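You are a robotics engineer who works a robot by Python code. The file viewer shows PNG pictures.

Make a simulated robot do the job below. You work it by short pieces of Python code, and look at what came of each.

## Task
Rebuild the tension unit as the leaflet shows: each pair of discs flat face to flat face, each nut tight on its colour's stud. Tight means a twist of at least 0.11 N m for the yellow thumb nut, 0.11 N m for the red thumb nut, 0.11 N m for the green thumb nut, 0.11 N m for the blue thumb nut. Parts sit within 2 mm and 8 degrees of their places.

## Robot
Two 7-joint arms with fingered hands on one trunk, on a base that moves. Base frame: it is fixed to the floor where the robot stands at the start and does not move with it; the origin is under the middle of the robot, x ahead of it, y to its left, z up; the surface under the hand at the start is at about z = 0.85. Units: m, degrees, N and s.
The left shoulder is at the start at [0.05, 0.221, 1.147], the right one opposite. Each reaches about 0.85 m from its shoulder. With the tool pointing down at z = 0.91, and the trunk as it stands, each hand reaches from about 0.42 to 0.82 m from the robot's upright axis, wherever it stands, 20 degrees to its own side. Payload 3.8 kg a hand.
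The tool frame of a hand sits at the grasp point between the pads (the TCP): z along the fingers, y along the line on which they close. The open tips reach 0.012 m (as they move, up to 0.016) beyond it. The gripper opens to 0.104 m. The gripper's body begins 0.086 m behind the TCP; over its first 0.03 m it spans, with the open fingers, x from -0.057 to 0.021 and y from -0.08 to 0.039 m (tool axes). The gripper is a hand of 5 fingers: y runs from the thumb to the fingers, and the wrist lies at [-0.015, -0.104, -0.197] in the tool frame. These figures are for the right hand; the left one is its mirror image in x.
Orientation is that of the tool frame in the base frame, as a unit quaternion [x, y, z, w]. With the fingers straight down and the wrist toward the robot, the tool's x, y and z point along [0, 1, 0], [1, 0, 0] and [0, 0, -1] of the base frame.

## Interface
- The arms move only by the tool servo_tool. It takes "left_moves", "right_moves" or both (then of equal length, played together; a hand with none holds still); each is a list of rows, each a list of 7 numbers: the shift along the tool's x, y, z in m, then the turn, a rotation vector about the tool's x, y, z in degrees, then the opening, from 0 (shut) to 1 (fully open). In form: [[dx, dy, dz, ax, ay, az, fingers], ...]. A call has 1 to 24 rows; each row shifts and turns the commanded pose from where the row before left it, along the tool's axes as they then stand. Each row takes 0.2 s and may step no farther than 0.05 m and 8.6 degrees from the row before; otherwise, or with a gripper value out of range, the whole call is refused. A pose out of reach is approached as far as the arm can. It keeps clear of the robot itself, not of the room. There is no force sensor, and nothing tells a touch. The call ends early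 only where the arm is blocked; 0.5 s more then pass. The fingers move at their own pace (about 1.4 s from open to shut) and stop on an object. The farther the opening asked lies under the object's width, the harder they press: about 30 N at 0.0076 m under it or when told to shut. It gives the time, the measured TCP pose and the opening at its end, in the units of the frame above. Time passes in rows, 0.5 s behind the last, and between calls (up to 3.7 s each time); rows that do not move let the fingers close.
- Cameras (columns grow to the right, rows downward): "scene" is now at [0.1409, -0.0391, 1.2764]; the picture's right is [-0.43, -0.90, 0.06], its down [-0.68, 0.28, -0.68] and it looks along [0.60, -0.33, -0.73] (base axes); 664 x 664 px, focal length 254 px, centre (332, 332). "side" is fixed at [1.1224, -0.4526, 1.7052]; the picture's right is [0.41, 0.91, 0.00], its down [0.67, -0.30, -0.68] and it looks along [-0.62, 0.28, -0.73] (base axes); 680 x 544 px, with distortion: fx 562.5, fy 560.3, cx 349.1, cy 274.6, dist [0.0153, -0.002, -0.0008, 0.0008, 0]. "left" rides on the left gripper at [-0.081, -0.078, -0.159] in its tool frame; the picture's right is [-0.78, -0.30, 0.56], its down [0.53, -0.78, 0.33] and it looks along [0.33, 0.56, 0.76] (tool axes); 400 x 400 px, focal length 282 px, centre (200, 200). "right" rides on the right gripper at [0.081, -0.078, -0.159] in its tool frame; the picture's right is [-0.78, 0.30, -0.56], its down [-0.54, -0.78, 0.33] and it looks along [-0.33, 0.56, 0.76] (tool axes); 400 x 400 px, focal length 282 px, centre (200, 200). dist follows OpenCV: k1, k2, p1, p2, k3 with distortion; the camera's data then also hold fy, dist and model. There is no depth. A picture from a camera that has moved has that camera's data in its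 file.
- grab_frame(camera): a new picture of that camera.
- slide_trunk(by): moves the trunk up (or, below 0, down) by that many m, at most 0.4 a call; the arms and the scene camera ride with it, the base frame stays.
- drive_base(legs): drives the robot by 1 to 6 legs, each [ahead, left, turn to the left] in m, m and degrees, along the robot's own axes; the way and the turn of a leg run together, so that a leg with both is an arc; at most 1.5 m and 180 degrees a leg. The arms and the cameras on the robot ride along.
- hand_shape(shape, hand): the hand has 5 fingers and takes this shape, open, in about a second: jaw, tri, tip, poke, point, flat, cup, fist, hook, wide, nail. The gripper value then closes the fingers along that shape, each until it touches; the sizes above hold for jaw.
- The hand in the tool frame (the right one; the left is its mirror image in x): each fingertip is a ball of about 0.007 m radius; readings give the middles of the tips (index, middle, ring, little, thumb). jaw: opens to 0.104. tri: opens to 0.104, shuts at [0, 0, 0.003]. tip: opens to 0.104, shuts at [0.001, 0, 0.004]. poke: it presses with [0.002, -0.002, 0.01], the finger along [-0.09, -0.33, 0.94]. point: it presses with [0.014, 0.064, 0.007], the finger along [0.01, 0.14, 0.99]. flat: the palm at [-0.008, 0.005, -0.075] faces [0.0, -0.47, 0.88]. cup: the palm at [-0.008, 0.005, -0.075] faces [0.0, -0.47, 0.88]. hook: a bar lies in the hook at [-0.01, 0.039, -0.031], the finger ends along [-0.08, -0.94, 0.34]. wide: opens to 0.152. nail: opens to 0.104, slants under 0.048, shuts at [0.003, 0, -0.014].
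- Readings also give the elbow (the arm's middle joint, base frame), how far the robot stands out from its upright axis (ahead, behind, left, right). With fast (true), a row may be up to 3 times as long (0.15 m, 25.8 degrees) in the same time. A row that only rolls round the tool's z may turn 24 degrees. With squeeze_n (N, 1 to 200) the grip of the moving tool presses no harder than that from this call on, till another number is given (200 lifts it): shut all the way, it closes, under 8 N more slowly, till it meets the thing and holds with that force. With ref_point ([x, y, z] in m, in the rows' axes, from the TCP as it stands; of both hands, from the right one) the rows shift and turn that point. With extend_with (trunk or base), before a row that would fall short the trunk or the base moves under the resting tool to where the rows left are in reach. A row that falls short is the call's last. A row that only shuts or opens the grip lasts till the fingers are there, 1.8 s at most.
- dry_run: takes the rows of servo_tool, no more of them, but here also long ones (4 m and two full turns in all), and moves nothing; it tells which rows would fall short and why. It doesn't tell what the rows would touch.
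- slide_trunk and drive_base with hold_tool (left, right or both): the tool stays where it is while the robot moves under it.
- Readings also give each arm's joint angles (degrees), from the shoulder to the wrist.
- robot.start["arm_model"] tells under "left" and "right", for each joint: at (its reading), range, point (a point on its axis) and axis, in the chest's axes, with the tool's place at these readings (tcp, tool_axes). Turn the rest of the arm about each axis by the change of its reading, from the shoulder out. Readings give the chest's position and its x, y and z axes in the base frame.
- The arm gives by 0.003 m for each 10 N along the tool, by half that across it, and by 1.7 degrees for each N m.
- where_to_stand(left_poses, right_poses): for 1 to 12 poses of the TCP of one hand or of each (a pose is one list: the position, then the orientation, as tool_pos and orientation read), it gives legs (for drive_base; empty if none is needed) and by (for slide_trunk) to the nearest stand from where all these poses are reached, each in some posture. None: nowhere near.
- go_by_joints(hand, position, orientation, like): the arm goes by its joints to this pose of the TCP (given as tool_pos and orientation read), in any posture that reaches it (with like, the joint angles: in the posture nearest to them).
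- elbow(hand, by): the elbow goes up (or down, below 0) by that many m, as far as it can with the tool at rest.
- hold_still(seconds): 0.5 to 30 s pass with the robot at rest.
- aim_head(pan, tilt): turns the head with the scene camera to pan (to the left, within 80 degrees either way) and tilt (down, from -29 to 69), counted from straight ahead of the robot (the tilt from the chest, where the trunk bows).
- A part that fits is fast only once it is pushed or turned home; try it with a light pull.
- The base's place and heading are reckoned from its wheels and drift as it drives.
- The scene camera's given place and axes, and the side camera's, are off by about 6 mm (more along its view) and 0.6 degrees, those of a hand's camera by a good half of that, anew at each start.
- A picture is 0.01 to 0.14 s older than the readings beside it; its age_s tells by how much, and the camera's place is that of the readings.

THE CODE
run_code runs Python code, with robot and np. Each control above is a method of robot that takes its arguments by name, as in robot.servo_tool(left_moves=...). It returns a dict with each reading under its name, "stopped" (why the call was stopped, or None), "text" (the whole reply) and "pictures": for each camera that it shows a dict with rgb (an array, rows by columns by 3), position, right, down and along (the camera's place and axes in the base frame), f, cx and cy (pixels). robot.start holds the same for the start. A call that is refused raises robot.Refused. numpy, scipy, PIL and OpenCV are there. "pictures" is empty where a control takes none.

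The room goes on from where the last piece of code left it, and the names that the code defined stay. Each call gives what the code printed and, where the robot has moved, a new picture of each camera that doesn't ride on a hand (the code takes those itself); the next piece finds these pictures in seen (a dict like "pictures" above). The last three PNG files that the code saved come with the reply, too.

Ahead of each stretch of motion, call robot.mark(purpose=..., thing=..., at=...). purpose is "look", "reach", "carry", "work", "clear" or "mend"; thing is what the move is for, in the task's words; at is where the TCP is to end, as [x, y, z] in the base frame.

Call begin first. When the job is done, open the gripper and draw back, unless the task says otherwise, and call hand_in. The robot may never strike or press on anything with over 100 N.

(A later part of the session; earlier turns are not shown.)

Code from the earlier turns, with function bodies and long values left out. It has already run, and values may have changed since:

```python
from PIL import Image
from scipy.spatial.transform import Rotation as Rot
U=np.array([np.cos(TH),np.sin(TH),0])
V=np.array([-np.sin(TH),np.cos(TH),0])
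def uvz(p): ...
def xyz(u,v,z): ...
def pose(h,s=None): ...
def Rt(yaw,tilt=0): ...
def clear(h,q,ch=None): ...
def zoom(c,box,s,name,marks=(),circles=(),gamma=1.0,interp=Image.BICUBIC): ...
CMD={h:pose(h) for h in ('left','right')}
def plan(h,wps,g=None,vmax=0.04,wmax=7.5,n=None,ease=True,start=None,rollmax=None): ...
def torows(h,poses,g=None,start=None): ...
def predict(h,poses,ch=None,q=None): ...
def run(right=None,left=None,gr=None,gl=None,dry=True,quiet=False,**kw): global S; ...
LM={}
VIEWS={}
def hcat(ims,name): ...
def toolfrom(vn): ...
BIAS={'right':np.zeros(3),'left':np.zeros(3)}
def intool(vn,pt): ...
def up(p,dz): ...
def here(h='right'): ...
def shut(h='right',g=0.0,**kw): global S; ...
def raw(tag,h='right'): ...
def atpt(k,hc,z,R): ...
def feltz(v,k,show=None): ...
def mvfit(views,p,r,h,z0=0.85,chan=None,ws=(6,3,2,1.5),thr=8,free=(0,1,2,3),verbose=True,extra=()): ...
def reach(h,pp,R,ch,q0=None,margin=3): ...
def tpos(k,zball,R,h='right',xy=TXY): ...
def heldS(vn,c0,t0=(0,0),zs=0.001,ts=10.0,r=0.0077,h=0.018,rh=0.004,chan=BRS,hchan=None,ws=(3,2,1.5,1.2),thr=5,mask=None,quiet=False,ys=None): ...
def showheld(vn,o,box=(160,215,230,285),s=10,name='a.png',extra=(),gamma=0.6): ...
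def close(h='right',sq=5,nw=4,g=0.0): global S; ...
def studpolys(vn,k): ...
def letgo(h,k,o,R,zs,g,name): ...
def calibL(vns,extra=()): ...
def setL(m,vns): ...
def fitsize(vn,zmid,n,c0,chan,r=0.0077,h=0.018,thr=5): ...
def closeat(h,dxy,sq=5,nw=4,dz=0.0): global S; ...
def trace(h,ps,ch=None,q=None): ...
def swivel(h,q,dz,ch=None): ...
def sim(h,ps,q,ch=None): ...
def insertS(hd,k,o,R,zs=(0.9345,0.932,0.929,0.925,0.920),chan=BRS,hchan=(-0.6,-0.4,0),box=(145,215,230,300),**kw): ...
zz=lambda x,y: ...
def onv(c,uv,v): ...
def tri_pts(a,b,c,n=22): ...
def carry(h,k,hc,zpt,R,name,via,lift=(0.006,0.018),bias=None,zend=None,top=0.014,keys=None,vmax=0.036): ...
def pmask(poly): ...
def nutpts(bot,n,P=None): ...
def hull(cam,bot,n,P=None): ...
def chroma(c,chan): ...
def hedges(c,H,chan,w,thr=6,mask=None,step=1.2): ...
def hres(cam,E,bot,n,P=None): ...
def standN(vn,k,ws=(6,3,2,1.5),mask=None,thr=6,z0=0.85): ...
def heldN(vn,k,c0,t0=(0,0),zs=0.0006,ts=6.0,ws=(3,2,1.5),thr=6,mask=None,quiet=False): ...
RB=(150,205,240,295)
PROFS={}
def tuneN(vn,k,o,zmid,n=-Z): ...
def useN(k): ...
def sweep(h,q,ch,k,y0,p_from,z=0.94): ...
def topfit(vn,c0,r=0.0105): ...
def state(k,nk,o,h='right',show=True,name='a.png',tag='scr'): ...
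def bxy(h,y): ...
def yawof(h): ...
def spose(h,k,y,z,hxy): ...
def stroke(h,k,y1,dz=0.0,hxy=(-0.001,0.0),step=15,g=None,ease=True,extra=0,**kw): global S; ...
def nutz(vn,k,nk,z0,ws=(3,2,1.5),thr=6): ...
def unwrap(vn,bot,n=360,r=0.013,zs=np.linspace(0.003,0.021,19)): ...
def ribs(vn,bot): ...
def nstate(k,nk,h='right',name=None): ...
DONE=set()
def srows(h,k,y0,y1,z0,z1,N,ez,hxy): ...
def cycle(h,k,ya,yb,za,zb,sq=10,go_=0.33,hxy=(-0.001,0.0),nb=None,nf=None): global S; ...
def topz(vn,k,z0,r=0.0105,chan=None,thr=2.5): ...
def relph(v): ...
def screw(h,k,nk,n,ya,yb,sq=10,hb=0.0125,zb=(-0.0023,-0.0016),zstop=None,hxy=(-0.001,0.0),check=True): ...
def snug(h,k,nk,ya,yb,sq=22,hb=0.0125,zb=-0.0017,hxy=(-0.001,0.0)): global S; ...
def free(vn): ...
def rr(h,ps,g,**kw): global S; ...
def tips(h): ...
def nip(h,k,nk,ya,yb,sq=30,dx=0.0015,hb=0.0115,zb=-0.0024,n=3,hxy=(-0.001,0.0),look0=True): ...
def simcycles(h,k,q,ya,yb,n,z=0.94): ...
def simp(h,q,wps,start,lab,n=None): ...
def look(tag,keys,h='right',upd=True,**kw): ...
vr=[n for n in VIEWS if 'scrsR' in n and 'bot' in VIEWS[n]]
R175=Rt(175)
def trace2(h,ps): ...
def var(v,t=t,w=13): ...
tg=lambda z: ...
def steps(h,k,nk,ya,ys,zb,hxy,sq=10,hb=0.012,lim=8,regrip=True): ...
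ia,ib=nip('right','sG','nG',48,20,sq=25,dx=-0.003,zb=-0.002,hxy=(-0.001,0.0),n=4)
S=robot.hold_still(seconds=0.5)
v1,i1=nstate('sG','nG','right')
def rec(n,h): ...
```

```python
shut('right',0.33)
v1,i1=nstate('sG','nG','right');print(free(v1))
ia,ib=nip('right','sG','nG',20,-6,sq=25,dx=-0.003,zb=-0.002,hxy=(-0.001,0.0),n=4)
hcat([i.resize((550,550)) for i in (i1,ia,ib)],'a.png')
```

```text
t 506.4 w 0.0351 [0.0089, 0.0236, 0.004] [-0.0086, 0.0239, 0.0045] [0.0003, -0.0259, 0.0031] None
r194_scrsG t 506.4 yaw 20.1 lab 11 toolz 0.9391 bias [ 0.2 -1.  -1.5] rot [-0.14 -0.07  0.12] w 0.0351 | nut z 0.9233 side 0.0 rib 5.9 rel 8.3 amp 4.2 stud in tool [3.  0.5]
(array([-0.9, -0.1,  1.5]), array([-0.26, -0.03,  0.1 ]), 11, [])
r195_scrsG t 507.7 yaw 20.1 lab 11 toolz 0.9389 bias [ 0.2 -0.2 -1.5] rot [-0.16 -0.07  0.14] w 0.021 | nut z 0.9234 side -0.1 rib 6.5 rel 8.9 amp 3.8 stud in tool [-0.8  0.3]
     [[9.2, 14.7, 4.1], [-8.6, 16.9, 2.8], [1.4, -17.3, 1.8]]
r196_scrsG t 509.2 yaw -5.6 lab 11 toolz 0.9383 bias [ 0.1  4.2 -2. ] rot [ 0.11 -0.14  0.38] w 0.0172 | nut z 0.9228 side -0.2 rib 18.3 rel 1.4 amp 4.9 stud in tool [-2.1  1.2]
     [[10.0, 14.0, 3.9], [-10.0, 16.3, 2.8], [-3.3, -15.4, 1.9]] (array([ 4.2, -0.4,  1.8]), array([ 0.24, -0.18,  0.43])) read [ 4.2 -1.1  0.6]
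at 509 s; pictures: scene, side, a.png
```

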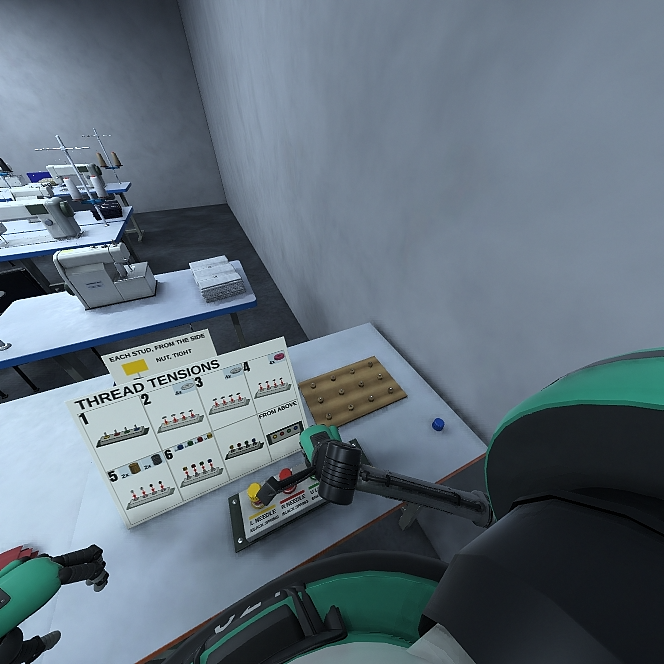

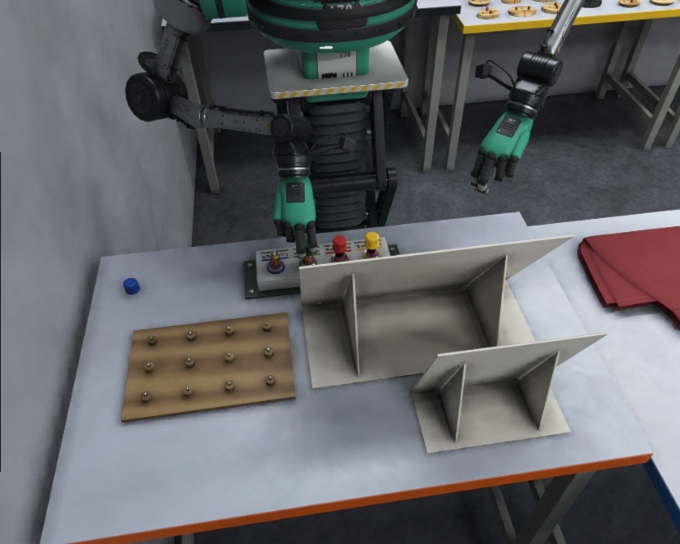

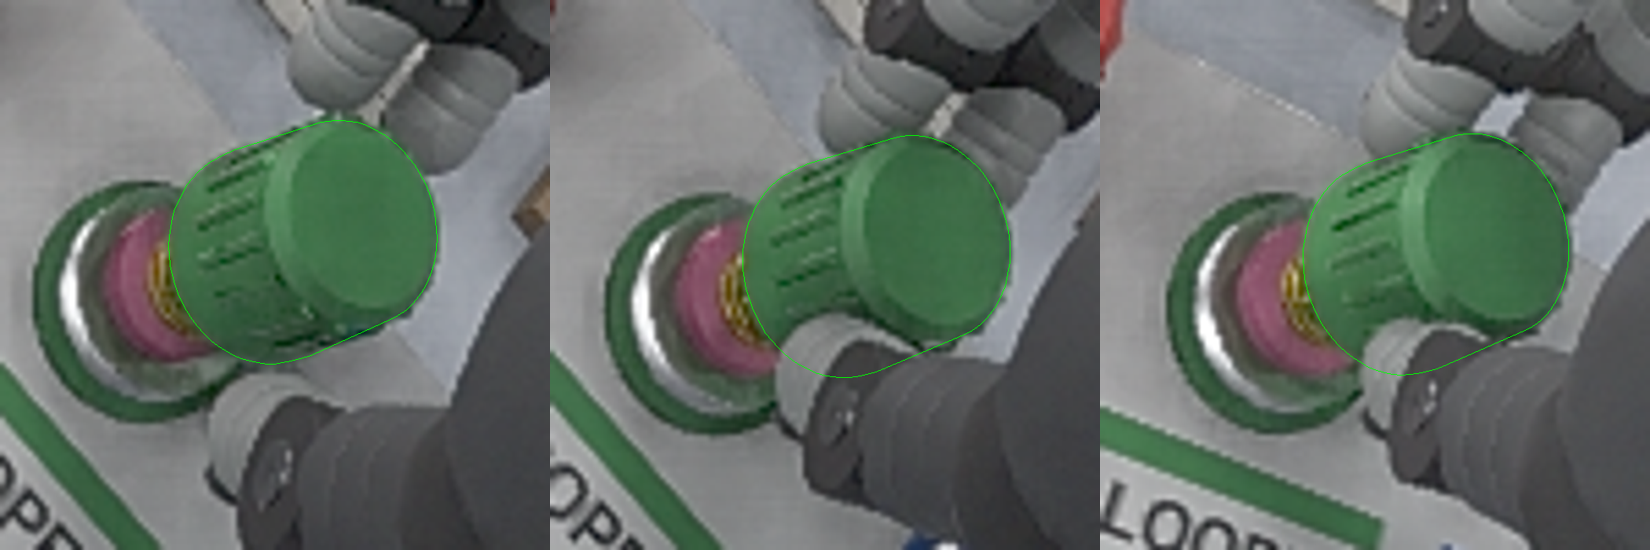

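```python
shut('right',0.33)
v1,i1=nstate('sG','nG','right');print(free(v1))
ia,ib=nip('right','sG','nG',-6,-32,sq=25,dx=-0.003,zb=-0.002,hxy=(-0.001,0.0),n=4)
hcat([i.resize((550,550)) for i in (i1,ia,ib)],'a.png')
```

```text
t 510.7 w 0.0338 [0.0077, 0.0237, 0.0036] [-0.0094, 0.0243, 0.0026] [0.0002, -0.0251, 0.0035] None
r197_scrsG t 510.7 yaw -6.1 lab 9 toolz 0.9385 bias [-0.1 -0.5 -1.9] rot [-0.1   0.01 -0.1 ] w 0.0338 | nut z 0.9236 side 0.0 rib 18.8 rel 2.4 amp 4.4 stud in tool [2.7 0.9]
(array([-0.5, -0. ,  2. ]), array([-0.24,  0.02, -0.13]), 9, [])
r198_scrsG t 512.0 yaw -6.1 lab 11 toolz 0.9383 bias [ 1.  -0.  -2.3] rot [-0.1   0.01 -0.1 ] w 0.0188 | nut z 0.9232 side -0.1 rib 19.4 rel 3.0 amp 4.1 stud in tool [-0.9 -0.1]
     [[10.3, 15.6, 3.3], [-9.3, 15.0, 3.6], [-1.5, -18.0, 3.2]]
r199_scrsG t 513.5 yaw -31.5 lab 8 toolz 0.9383 bias [ 2.2  2.7 -2.3] rot [ 0.11 -0.09  0.54] w 0.0142 | nut z 0.9232 side -0.2 rib 14.1 rel 0.6 amp 3.6 stud in tool [-0.7  0.8]
     [[10.5, 14.6, 3.9], [-9.3, 15.7, 3.6], [-3.7, -17.5, 1.5]] (array([3.4, 0.5, 2.3]), array([ 0.24, -0.13,  0.59])) read [ 3.  -0.1  1.7]
at 514 s; pictures: scene, side, a.png
```

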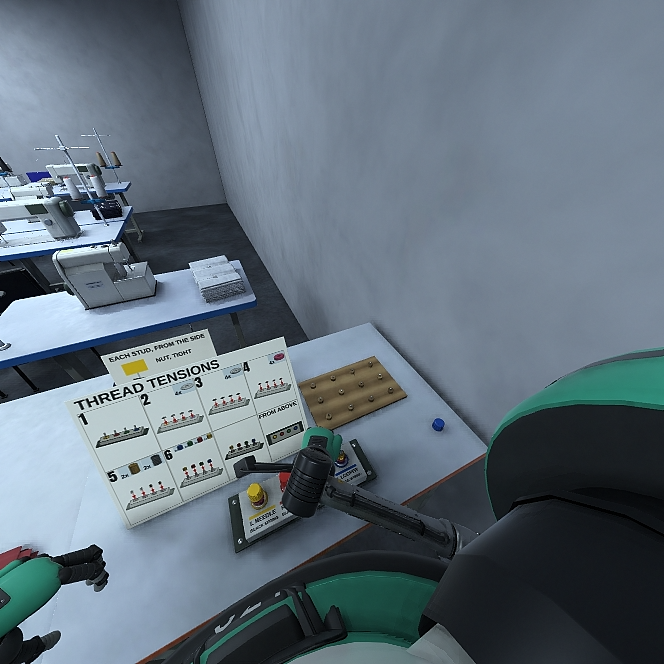

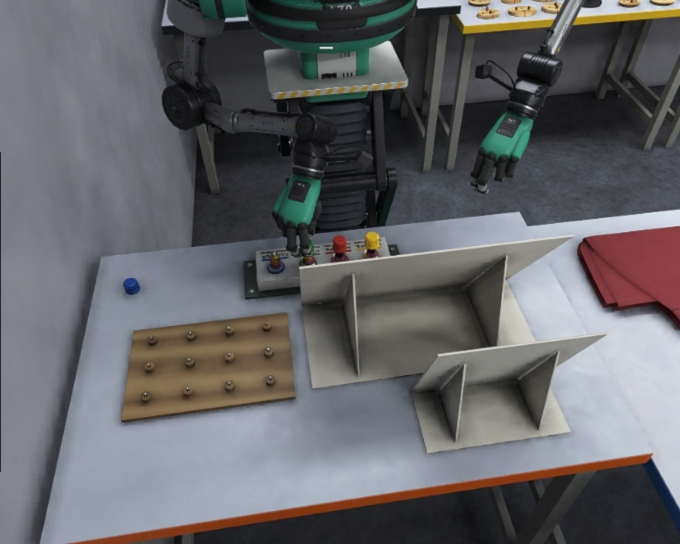

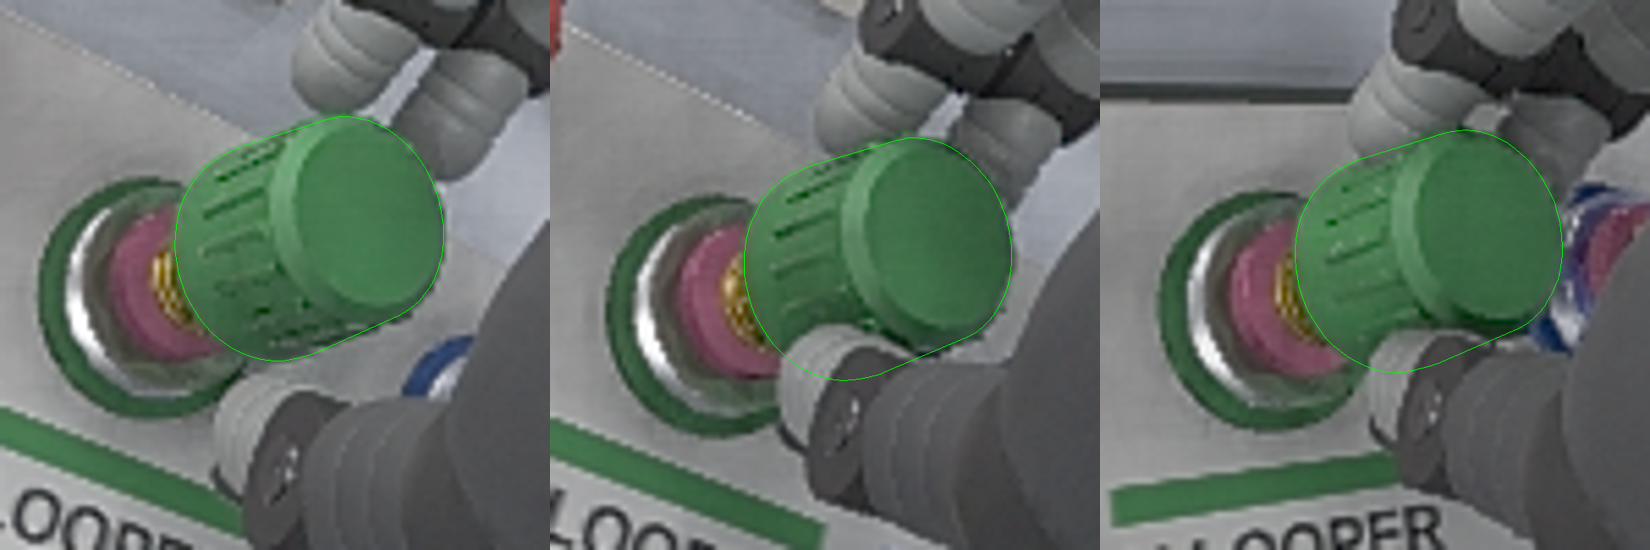

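```python
robot.mark(purpose='clear',thing='green thumb nut',at=[float(x) for x in np.round(np.r_[LM['sG']['c'][:2],0.975],3)])
shut('right',0.40)
v1,i1=nstate('sG','nG','right');print(free(v1),S['right_joint angles']);DONE.add('sG')
h='right'; p0,R0=CMD[h]; print(uvz(LM['nB']['c']))
for yb in (-30,-20,-10):
    RBl=Rt(yb);tb=np.r_[LM['nB']['c'][:2],0.902]
    ps=[(up(p0,d),R0) for d in (0.007,0.02)]
    ps+=plan(h,[(up(p0,0.04)+xyz(0,-0.015,0),R0),(xyz(0.395,-0.28,0.975),Rt(-28)),(xyz(0.384,-0.43,0.94),RBl),(tb,RBl)],start=ps[-1],vmax=0.038)
    tr=trace2(h,ps+[(up(tb,-0.033),RBl)]);print(yb,len(ps),max(x[0] for x in tr),min(x[3] for x in tr),max(x[1][5] for x in tr),tr[-1])
```

```text
t 515.2 w 0.0424 [0.0092, 0.0275, 0.004] [-0.009, 0.0282, 0.0039] [0.0001, -0.0296, 0.0035] None
r200_scrsG t 515.2 yaw -32.1 lab 6 toolz 0.9391 bias [ 0.4 -0.5 -1.5] rot [-0.   -0.01 -0.07] w 0.0424 | nut z 0.9235 side -0.1 rib 10.1 rel 19.6 amp 4.6 stud in tool [3.  0.6]
(array([-0.2,  0.5,  1.4]), array([-0.09, -0.03, -0.07]), 6, []) [-8.1, 21.0, -43.2, 124.4, -27.3, -95.5, 74.7]
[ 0.3817 -0.4602  0.872 ]
-30 14 10.0 (np.float64(0.049), 'fing') -41 (np.float64(7.0), [-48, 52, 11, 111, 10, -41, 65], np.float64(0.0), (np.float64(0.049), 'fing'))
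-20 14 12.0 (np.float64(0.049), 'fing') -32 (np.float64(9.0), [-51, 57, 12, 109, 16, -32, 58], np.float64(0.0), (np.float64(0.049), 'fing'))
-10 14 13.0 (np.float64(0.04), 'elbow') -24 (np.float64(10.0), [-54, 59, 14, 107, 26, -24, 42], np.float64(0.0), (np.float64(0.043), 'elbow'))
at 515 s; pictures: scene, side
```

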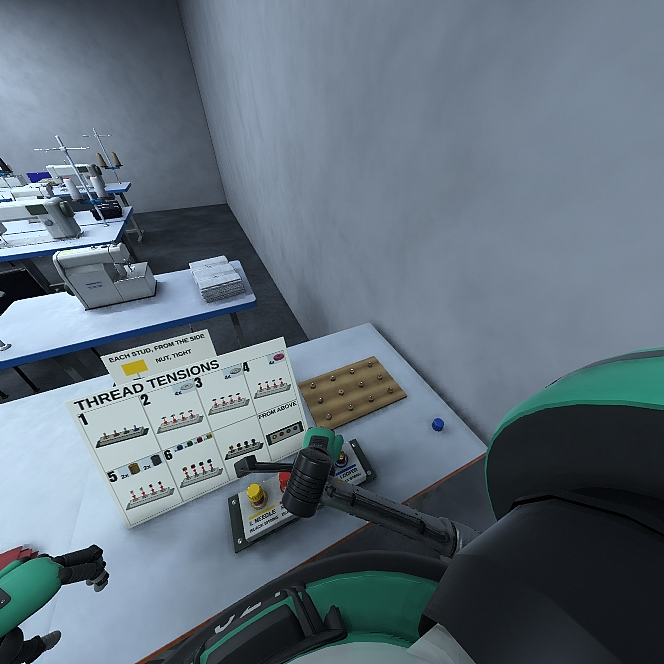

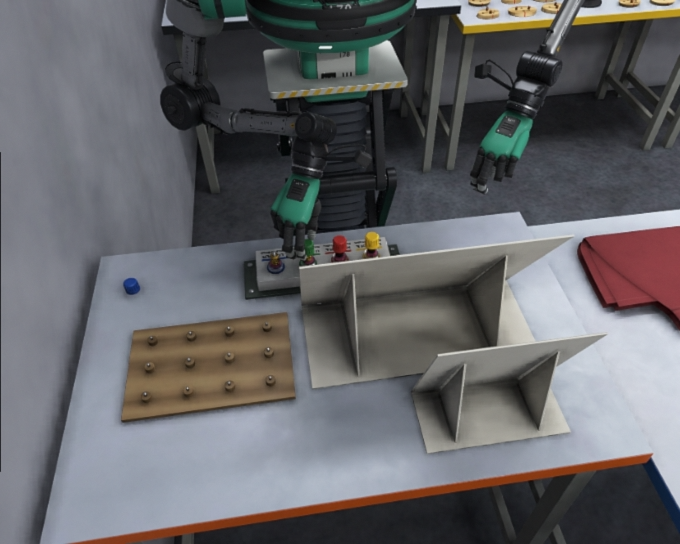

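```python
RBl=Rt(-30);tb=np.r_[LM['nB']['c'][:2],0.902]
ps=[(up(p0,d),R0) for d in (0.007,0.02)]
ps+=plan(h,[(up(p0,0.04)+xyz(0,-0.015,0),R0),(xyz(0.395,-0.28,0.975),Rt(-31)),(xyz(0.384,-0.43,0.94),RBl),(tb,RBl)],start=ps[-1],vmax=0.036)
robot.mark(purpose='reach',thing='blue thumb nut',at=[float(x) for x in np.round(np.r_[LM['nB']['c'][:2],0.868],3)])
run(right=ps+[ps[-1]],gr=0.40,squeeze_n=10)
print(clear('right',np.array(S['right_joint angles'])))
PROFS['nB']=dict(PROFS['nR']);useN('nB')
vn=raw('nB','right');c,poly=standN(vn,'nB');print(intool(vn,c)*1e3)
im=zoom(VIEWS[vn]['c'],(0,0,400,400),2,'a.png',circles=[poly],gamma=0.7)
```

```text
right t 518.9 uvz [ 0.3795 -0.4586  0.8995] err mm [-2.2  1.6 -2.5] deg [ 0.09 -0.21 -0.14] w 0.0424 q [-50.2, 48.0, 18.4, 115.9, 15.1, -44.7, 56.9]
(np.float64(0.057), 'fing')
nB [ 0.3809 -0.4596] was [ 0.3817 -0.4602] inl 97 107 mean -0.02
[-0.1826  1.7409 27.501 ]
at 519 s; pictures: scene, side, a.png
```

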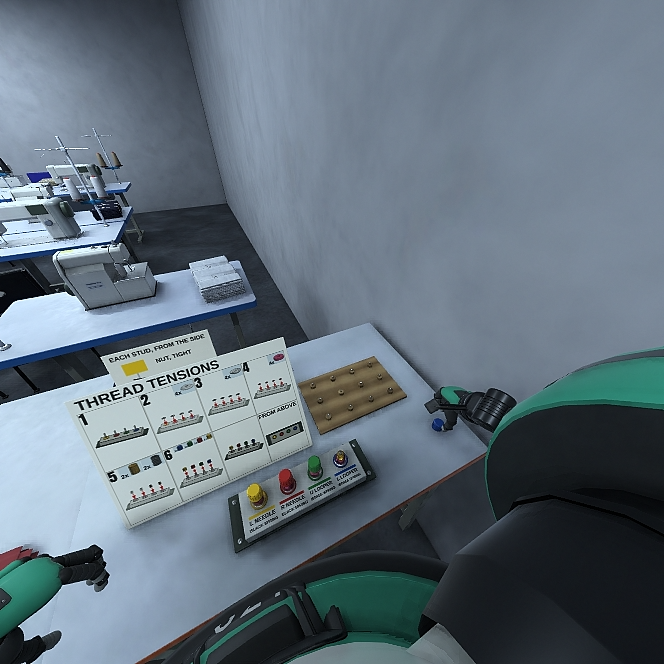

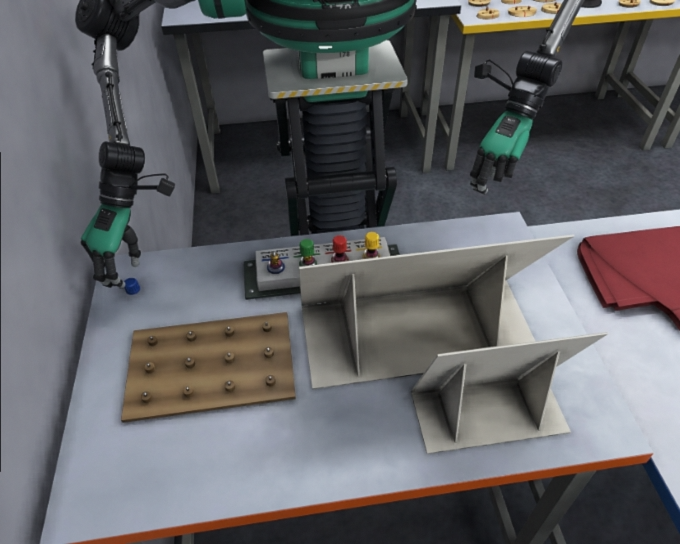

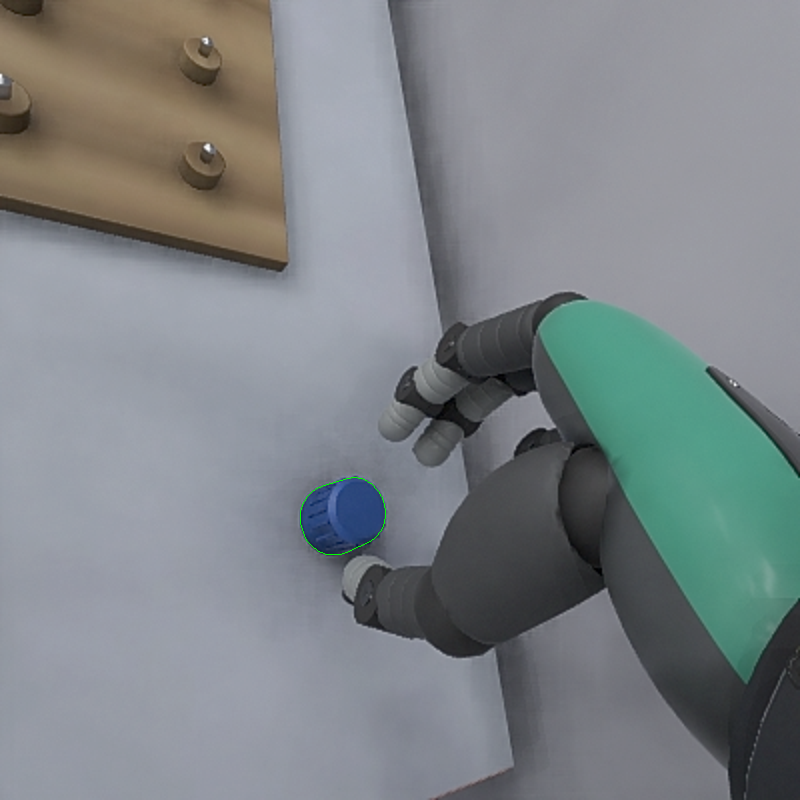

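```python
LM['nB']['c']=c;BIAS['right']=0.6*(pose('right')[0]-CMD['right'][0]);BIAS['right'][2]=-0.0022
t=tpos('nB',0.864,RBl,'right',xy=(0.0,0.0005));p0=here('right')
ps=[(np.r_[0.4*p0[:2]+0.6*t[:2],p0[2]-0.008],RBl),(up(t,0.013),RBl),(up(t,0.004),RBl),(t,RBl)]
print(predict('right',ps))
run(right=ps)
vn=raw('nB','right');o=heldN(vn,'nB',(0,0.0008,pose('right')[0][2]-0.8618),zs=0.0004,ts=1)
showheld(vn,o,box=RB)
```

```text
(array([-46.,  47.,  13., 111.,  12., -42.,  57.]), np.float64(0.0001), (np.float64(0.05), 'fing'))
right t 520.1 uvz [ 0.3801 -0.4601  0.8677] err mm [-1.7  0.2 -2. ] deg [ 0.09 -0.21 -0.14] w 0.0424 q [-45.2, 46.0, 12.7, 110.2, 11.7, -41.7, 56.9]
mid [-0.0001  0.0016  0.0058] bot [-0.0001  0.0015  0.0175] n [ 0.0014  0.0069 -1.    ] tilt 0.4 inl 97 120 med -0.04
at 520 s; pictures: scene, side, a.png
```

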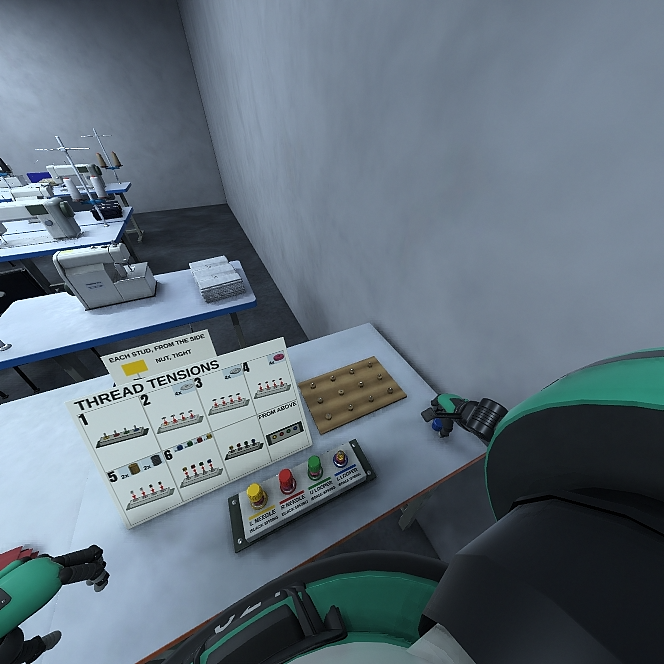

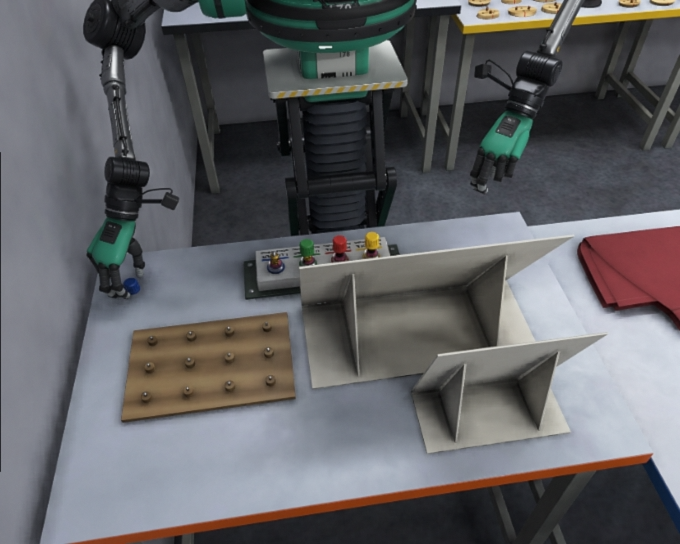

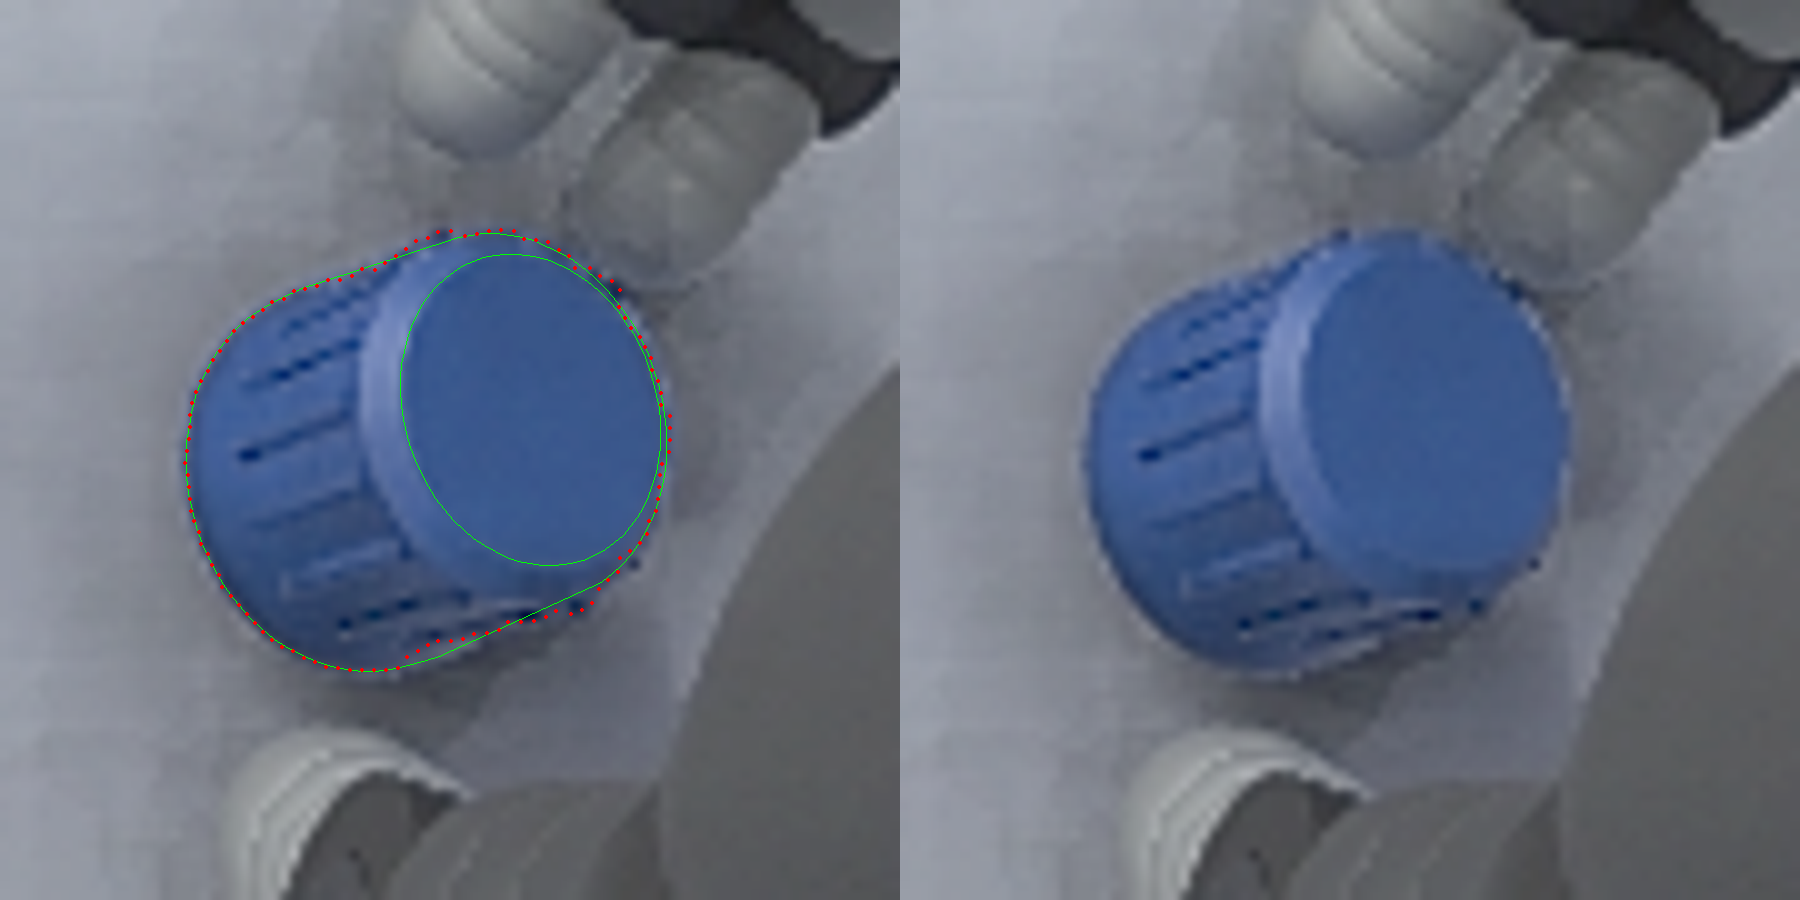

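```python
close('right',10,2)
vn=raw('hB','right');o=heldN(vn,'nB',(0,0.0,0.0057),zs=0.0005,ts=3)
showheld(vn,o,box=RB)
p0,R0=CMD[h];b=xyz(0.0012,-0.0011,-0.002)
t=atpt('sB',o['bot'],0.9385,R175)-b;tt=up(t,0.010)
def varB(via,y1,w=8):
    ps=[(up(p0,d),R0) for d in (0.006,0.018)]
    ps+=plan(h,[(xyz(*a[:3]),Rt(a[3])) for a in via]+[(tt,Rt(y1))],start=ps[-1],vmax=0.034,wmax=w,ease=False)
    n=int(np.ceil((167-y1)/18.5));s=np.arange(1,n+1)/n;s=0.8*s+0.2*s*s
    ps+=[(tt,Rt(y1+(167-y1)*a)) for a in s]+[(up(t,0.004),R175),(t,R175)]
    tr=trace2(h,ps);print(len(ps),max(x[0] for x in tr),min(x[3] for x in tr),max(x[1][5] for x in tr),tr[-1][1]);return ps,tr
ps,tr=varB([(0.383,-0.435,0.92,-30),(0.39,-0.34,0.955,-22),(0.40,-0.235,0.97,-2)],20)
for (p,R),x in zip(ps,tr): print(uvz(p),x)
print(simcycles('right','sB',np.array(tr[-1][1],float),175,-40,8))
```

```text
t 521.8 w 0.0196 [0.0094, 0.0166, 0.0046] [-0.0089, 0.013, 0.0048] [0.0005, -0.0192, 0.0024] None
mid [ 0.0006 -0.0008  0.0055] bot [ 0.0005 -0.0012  0.0172] n [ 0.0144  0.0339 -0.9993] tilt 2.1 inl 82 103 med -0.07
23 28.0 (np.float64(0.043), 'upper') -42 [39, 40, -61, 97, 83, -109, -123]
[ 0.3818 -0.4603  0.8757] (np.float64(2.0), [-46, 47, 14, 112, 13, -43, 57], np.float64(0.0), (np.float64(0.056), 'fing'))
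[ 0.3818 -0.4603  0.8877] (np.float64(2.0), [-48, 47, 16, 114, 14, -44, 57], np.float64(0.0), (np.float64(0.058), 'fing'))
[ 0.3826 -0.4419  0.914 ] (np.float64(6.0), [-51, 47, 19, 120, 14, -49, 57], np.float64(0.0), (np.float64(0.076), 'fing'))
[ 0.384  -0.4181  0.93  ] (np.float64(5.0), [-51, 47, 19, 125, 14, -52, 58], np.float64(0.0), (np.float64(0.088), 'upper'))
[ 0.3861 -0.3889  0.9419] (np.float64(4.0), [-50, 48, 17, 129, 12, -55, 58], np.float64(0.0), (np.float64(0.087), 'upper'))
[ 0.3885 -0.3577  0.951 ] (np.float64(4.0), [-48, 48, 13, 133, 10, -59, 59], np.float64(0.0), (np.float64(0.087), 'upper'))
[ 0.3912 -0.3271  0.9577] (np.float64(4.0), [-45, 50, 8, 135, 9, -61, 58], np.float64(0.0), (np.float64(0.084), 'upper'))
[ 0.3945 -0.2951  0.9637] (np.float64(5.0), [-42, 52, 3, 137, 8, -62, 57], np.float64(0.0), (np.float64(0.079), 'upper'))
[ 0.3978 -0.2634  0.9682] (np.float64(6.0), [-36, 53, -3, 138, 8, -63, 55], np.float64(0.0), (np.float64(0.077), 'upper'))
[ 0.4    -0.2349  0.97  ] (np.float64(6.0), [-31, 54, -9, 139, 9, -63, 51], np.float64(0.0), (np.float64(0.077), 'upper'))
[ 0.4011 -0.21    0.9699] (np.float64(5.0), [-26, 55, -14, 138, 11, -61, 47], np.float64(0.0), (np.float64(0.076), 'upper'))
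[ 0.4016 -0.1873  0.9693] (np.float64(5.0), [-22, 55, -19, 138, 13, -60, 41], np.float64(0.0), (np.float64(0.076), 'upper'))
[ 0.4014 -0.1671  0.9677] (np.float64(6.0), [-17, 55, -23, 137, 17, -58, 35], np.float64(0.0), (np.float64(0.077), 'upper'))
[ 0.4014 -0.1671  0.9677] (np.float64(15.0), [-13, 63, -26, 134, 32, -48, 20], np.float64(0.0), (np.float64(0.054), 'upper'))
[ 0.4014 -0.1671  0.9677] (np.float64(23.0), [-4, 69, -32, 130, 51, -42, -2], np.float64(0.0), (np.float64(0.043), 'upper'))
[ 0.4014 -0.1671  0.9677] (np.float64(28.0), [5, 69, -37, 125, 72, -45, -30], np.float64(0.0001), (np.float64(0.044), 'upper'))
[ 0.4014 -0.1671  0.9677] (np.float64(24.0), [12, 65, -40, 119, 85, -56, -54], np.float64(0.0), (np.float64(0.054), 'upper'))
[ 0.4014 -0.1671  0.9677] (np.float64(18.0), [19, 59, -43, 112, 90, -70, -72], np.float64(0.0), (np.float64(0.07), 'upper'))
[ 0.4014 -0.1671  0.9677] (np.float64(15.0), [26, 53, -47, 106, 91, -84, -87], np.float64(0.0), (np.float64(0.09), 'upper'))
[ 0.4014 -0.1671  0.9677] (np.float64(14.0), [33, 47, -52, 102, 90, -96, -102], np.float64(0.0), (np.float64(0.11), 'wrist'))
[ 0.4014 -0.1671  0.9677] (np.float64(15.0), [38, 42, -58, 98, 86, -106, -116], np.float64(0.0), (np.float64(0.079), 'wrist'))
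[ 0.4014 -0.1671  0.9617] (np.float64(6.0), [40, 40, -61, 97, 84, -109, -122], np.float64(0.0), (np.float64(0.069), 'wrist'))
[ 0.4014 -0.1671  0.9577] (np.float64(0.0), [39, 40, -61, 97, 83, -109, -123], np.float64(0.0), (np.float64(0.068), 'wrist'))
(array([   4.5863,   41.2127,  -51.8446,  127.7518,   -8.9278, -100.8912,   95.9754]), (np.float64(0.037), 'upper'), np.float64(2.19), np.float64(0.0001), -107)
at 522 s; pictures: scene, side, a.png
```

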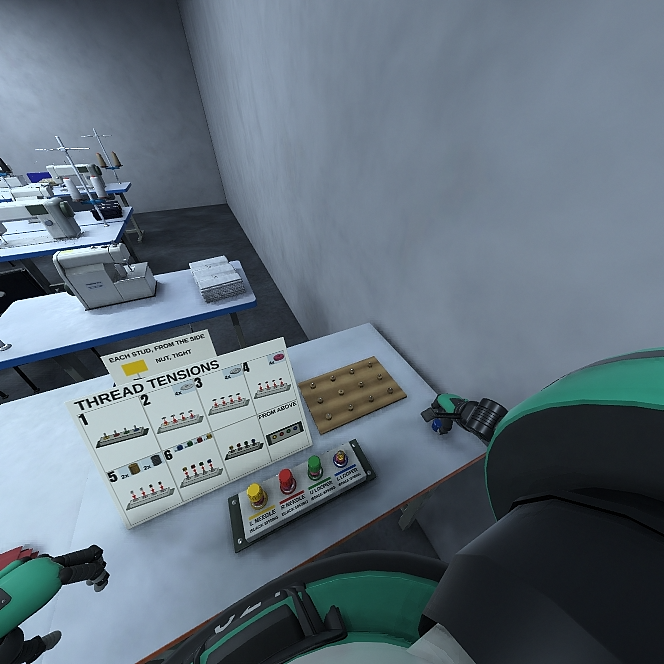

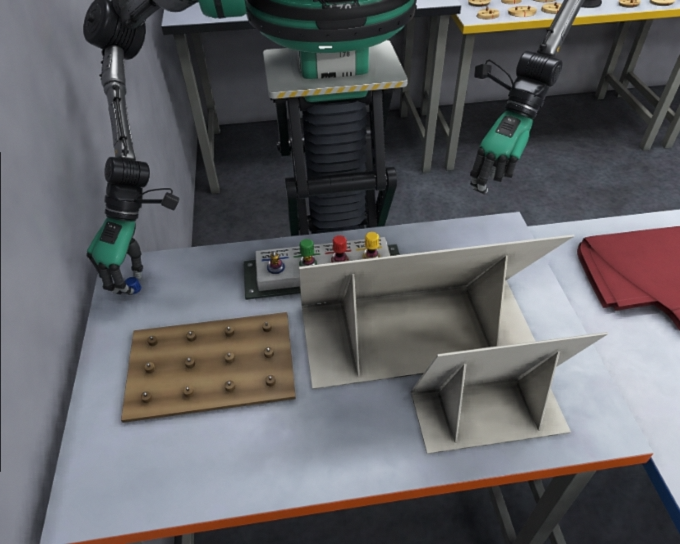

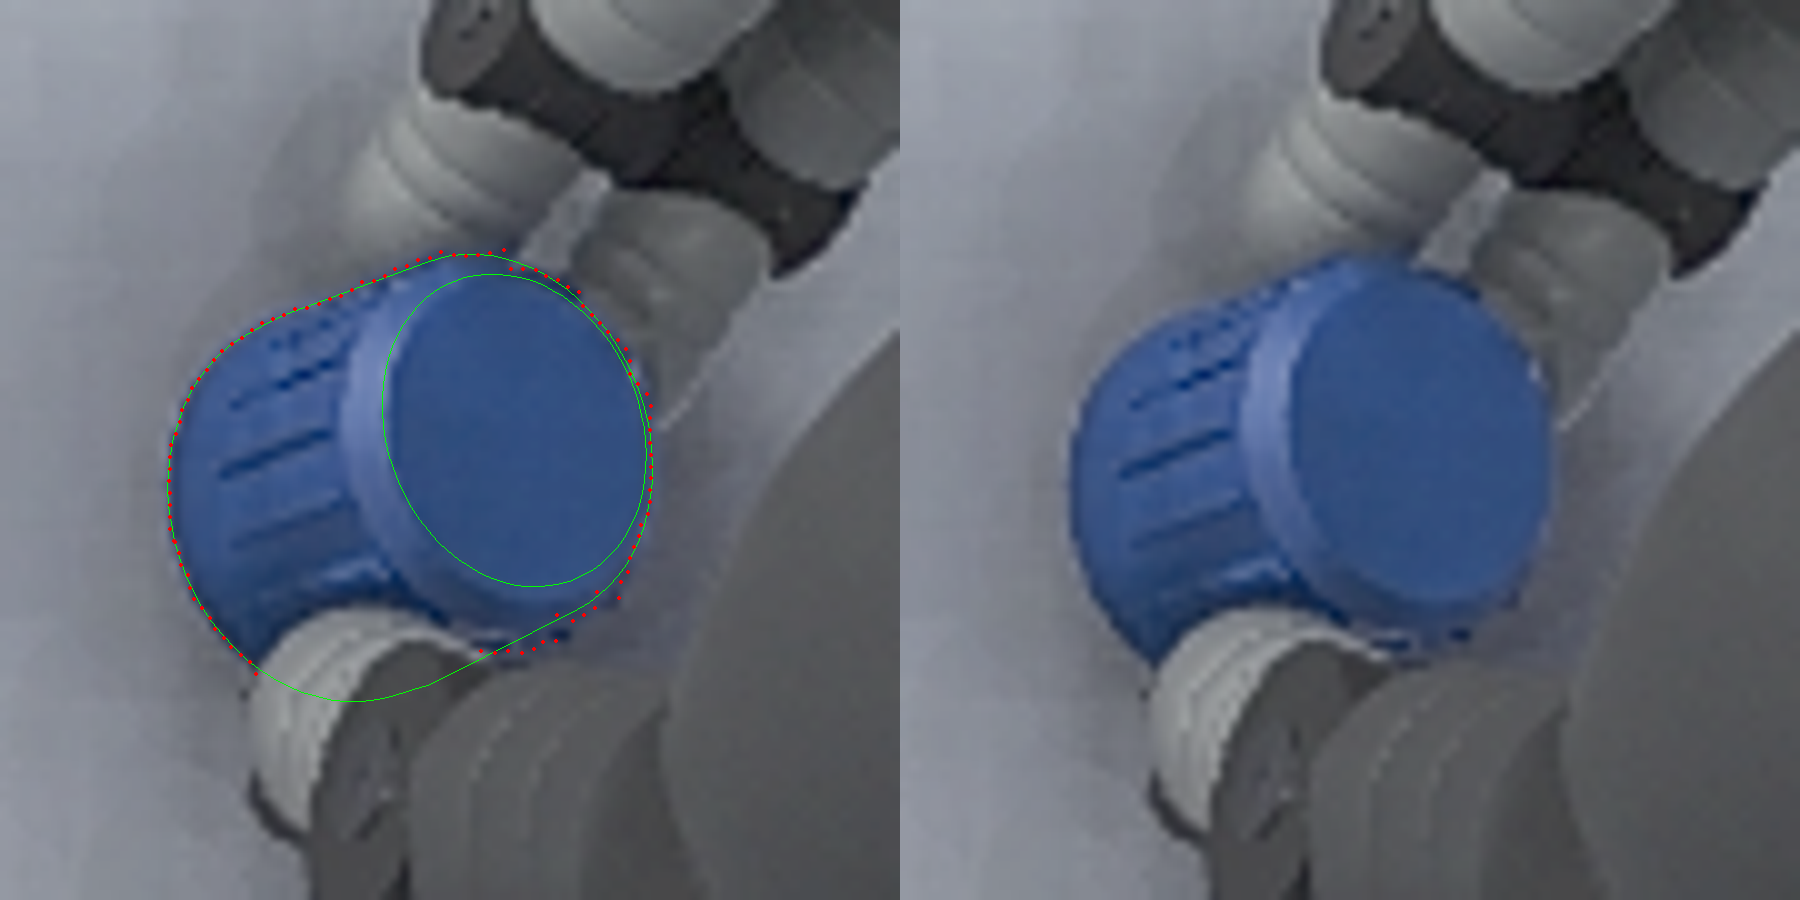

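```python
rows=torows(h,ps,0.0)
for r in rows: r[3]=r[4]=0.0
d=robot.dry_run(right_moves=rows);assert 'every row is in reach' in d['text'],d['text']
robot.mark(purpose='carry',thing='blue thumb nut onto the blue stud',at=[float(x) for x in np.round(atpt('sB',o['bot'],0.926,R175),3)])
rr(h,ps,0.0,squeeze_n=10);print(S['time_s'],S['right_joint angles'],S['right_gripper_width'])
vn=look('oversB',['sB'],h='right',sig=(1,3))
o2=heldN(vn,'nB',o['mid'],zs=0.0004,ts=3)
p,R=toolfrom(vn);print('bot',uvz(p+R@o2['bot']),'stud',uvz(LM['sB']['c']),uvz(p+R@o2['bot']-LM['sB']['c'])*1e3)
showheld(vn,o2,box=RB,extra=studpolys(vn,'sB'))
Image.fromarray(VIEWS[vn]['c']['rgb']).resize((800,800),Image.LANCZOS).save('b.png')
```

```text
526.9 [44.3, 42.0, -67.3, 96.6, 87.1, -104.7, -122.6] 0.0176
sB [-0.2  0.2] 50 0.21 | 
r204_oversB labels 2 0.05 noise [-0.1 -0.9  0.3 -1.2  0.9 -0.3] tool [ 0.4016 -0.1678  0.9555] bias [ 0.2 -0.7 -2.2] rot [-0.03  0.   -0.05]
sB [-0.1  0.2] 50 0.21 | 
r204_oversB labels 2 0.05 noise [-0.1 -0.8  0.7 -2.2  1.  -1.3] tool [ 0.4017 -0.1679  0.9557] bias [ 0.3 -0.8 -2. ] rot [-0.1   0.01 -0.11]
   seeded (2, array([-0.1286, -0.8722,  0.3358, -1.1764,  0.8521, -0.2557]))
mid [ 0.0008 -0.0018  0.0054] bot [ 0.0008 -0.002   0.0171] n [ 0.0054  0.0234 -0.9997] tilt 1.4 inl 67 100 med -0.1
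bot [ 0.4036 -0.1688  0.9386] stud [ 0.4038 -0.1688  0.8895] [-0.1492 -0.077  49.085 ]
at 527 s; pictures: scene, side, a.png, b.png
```

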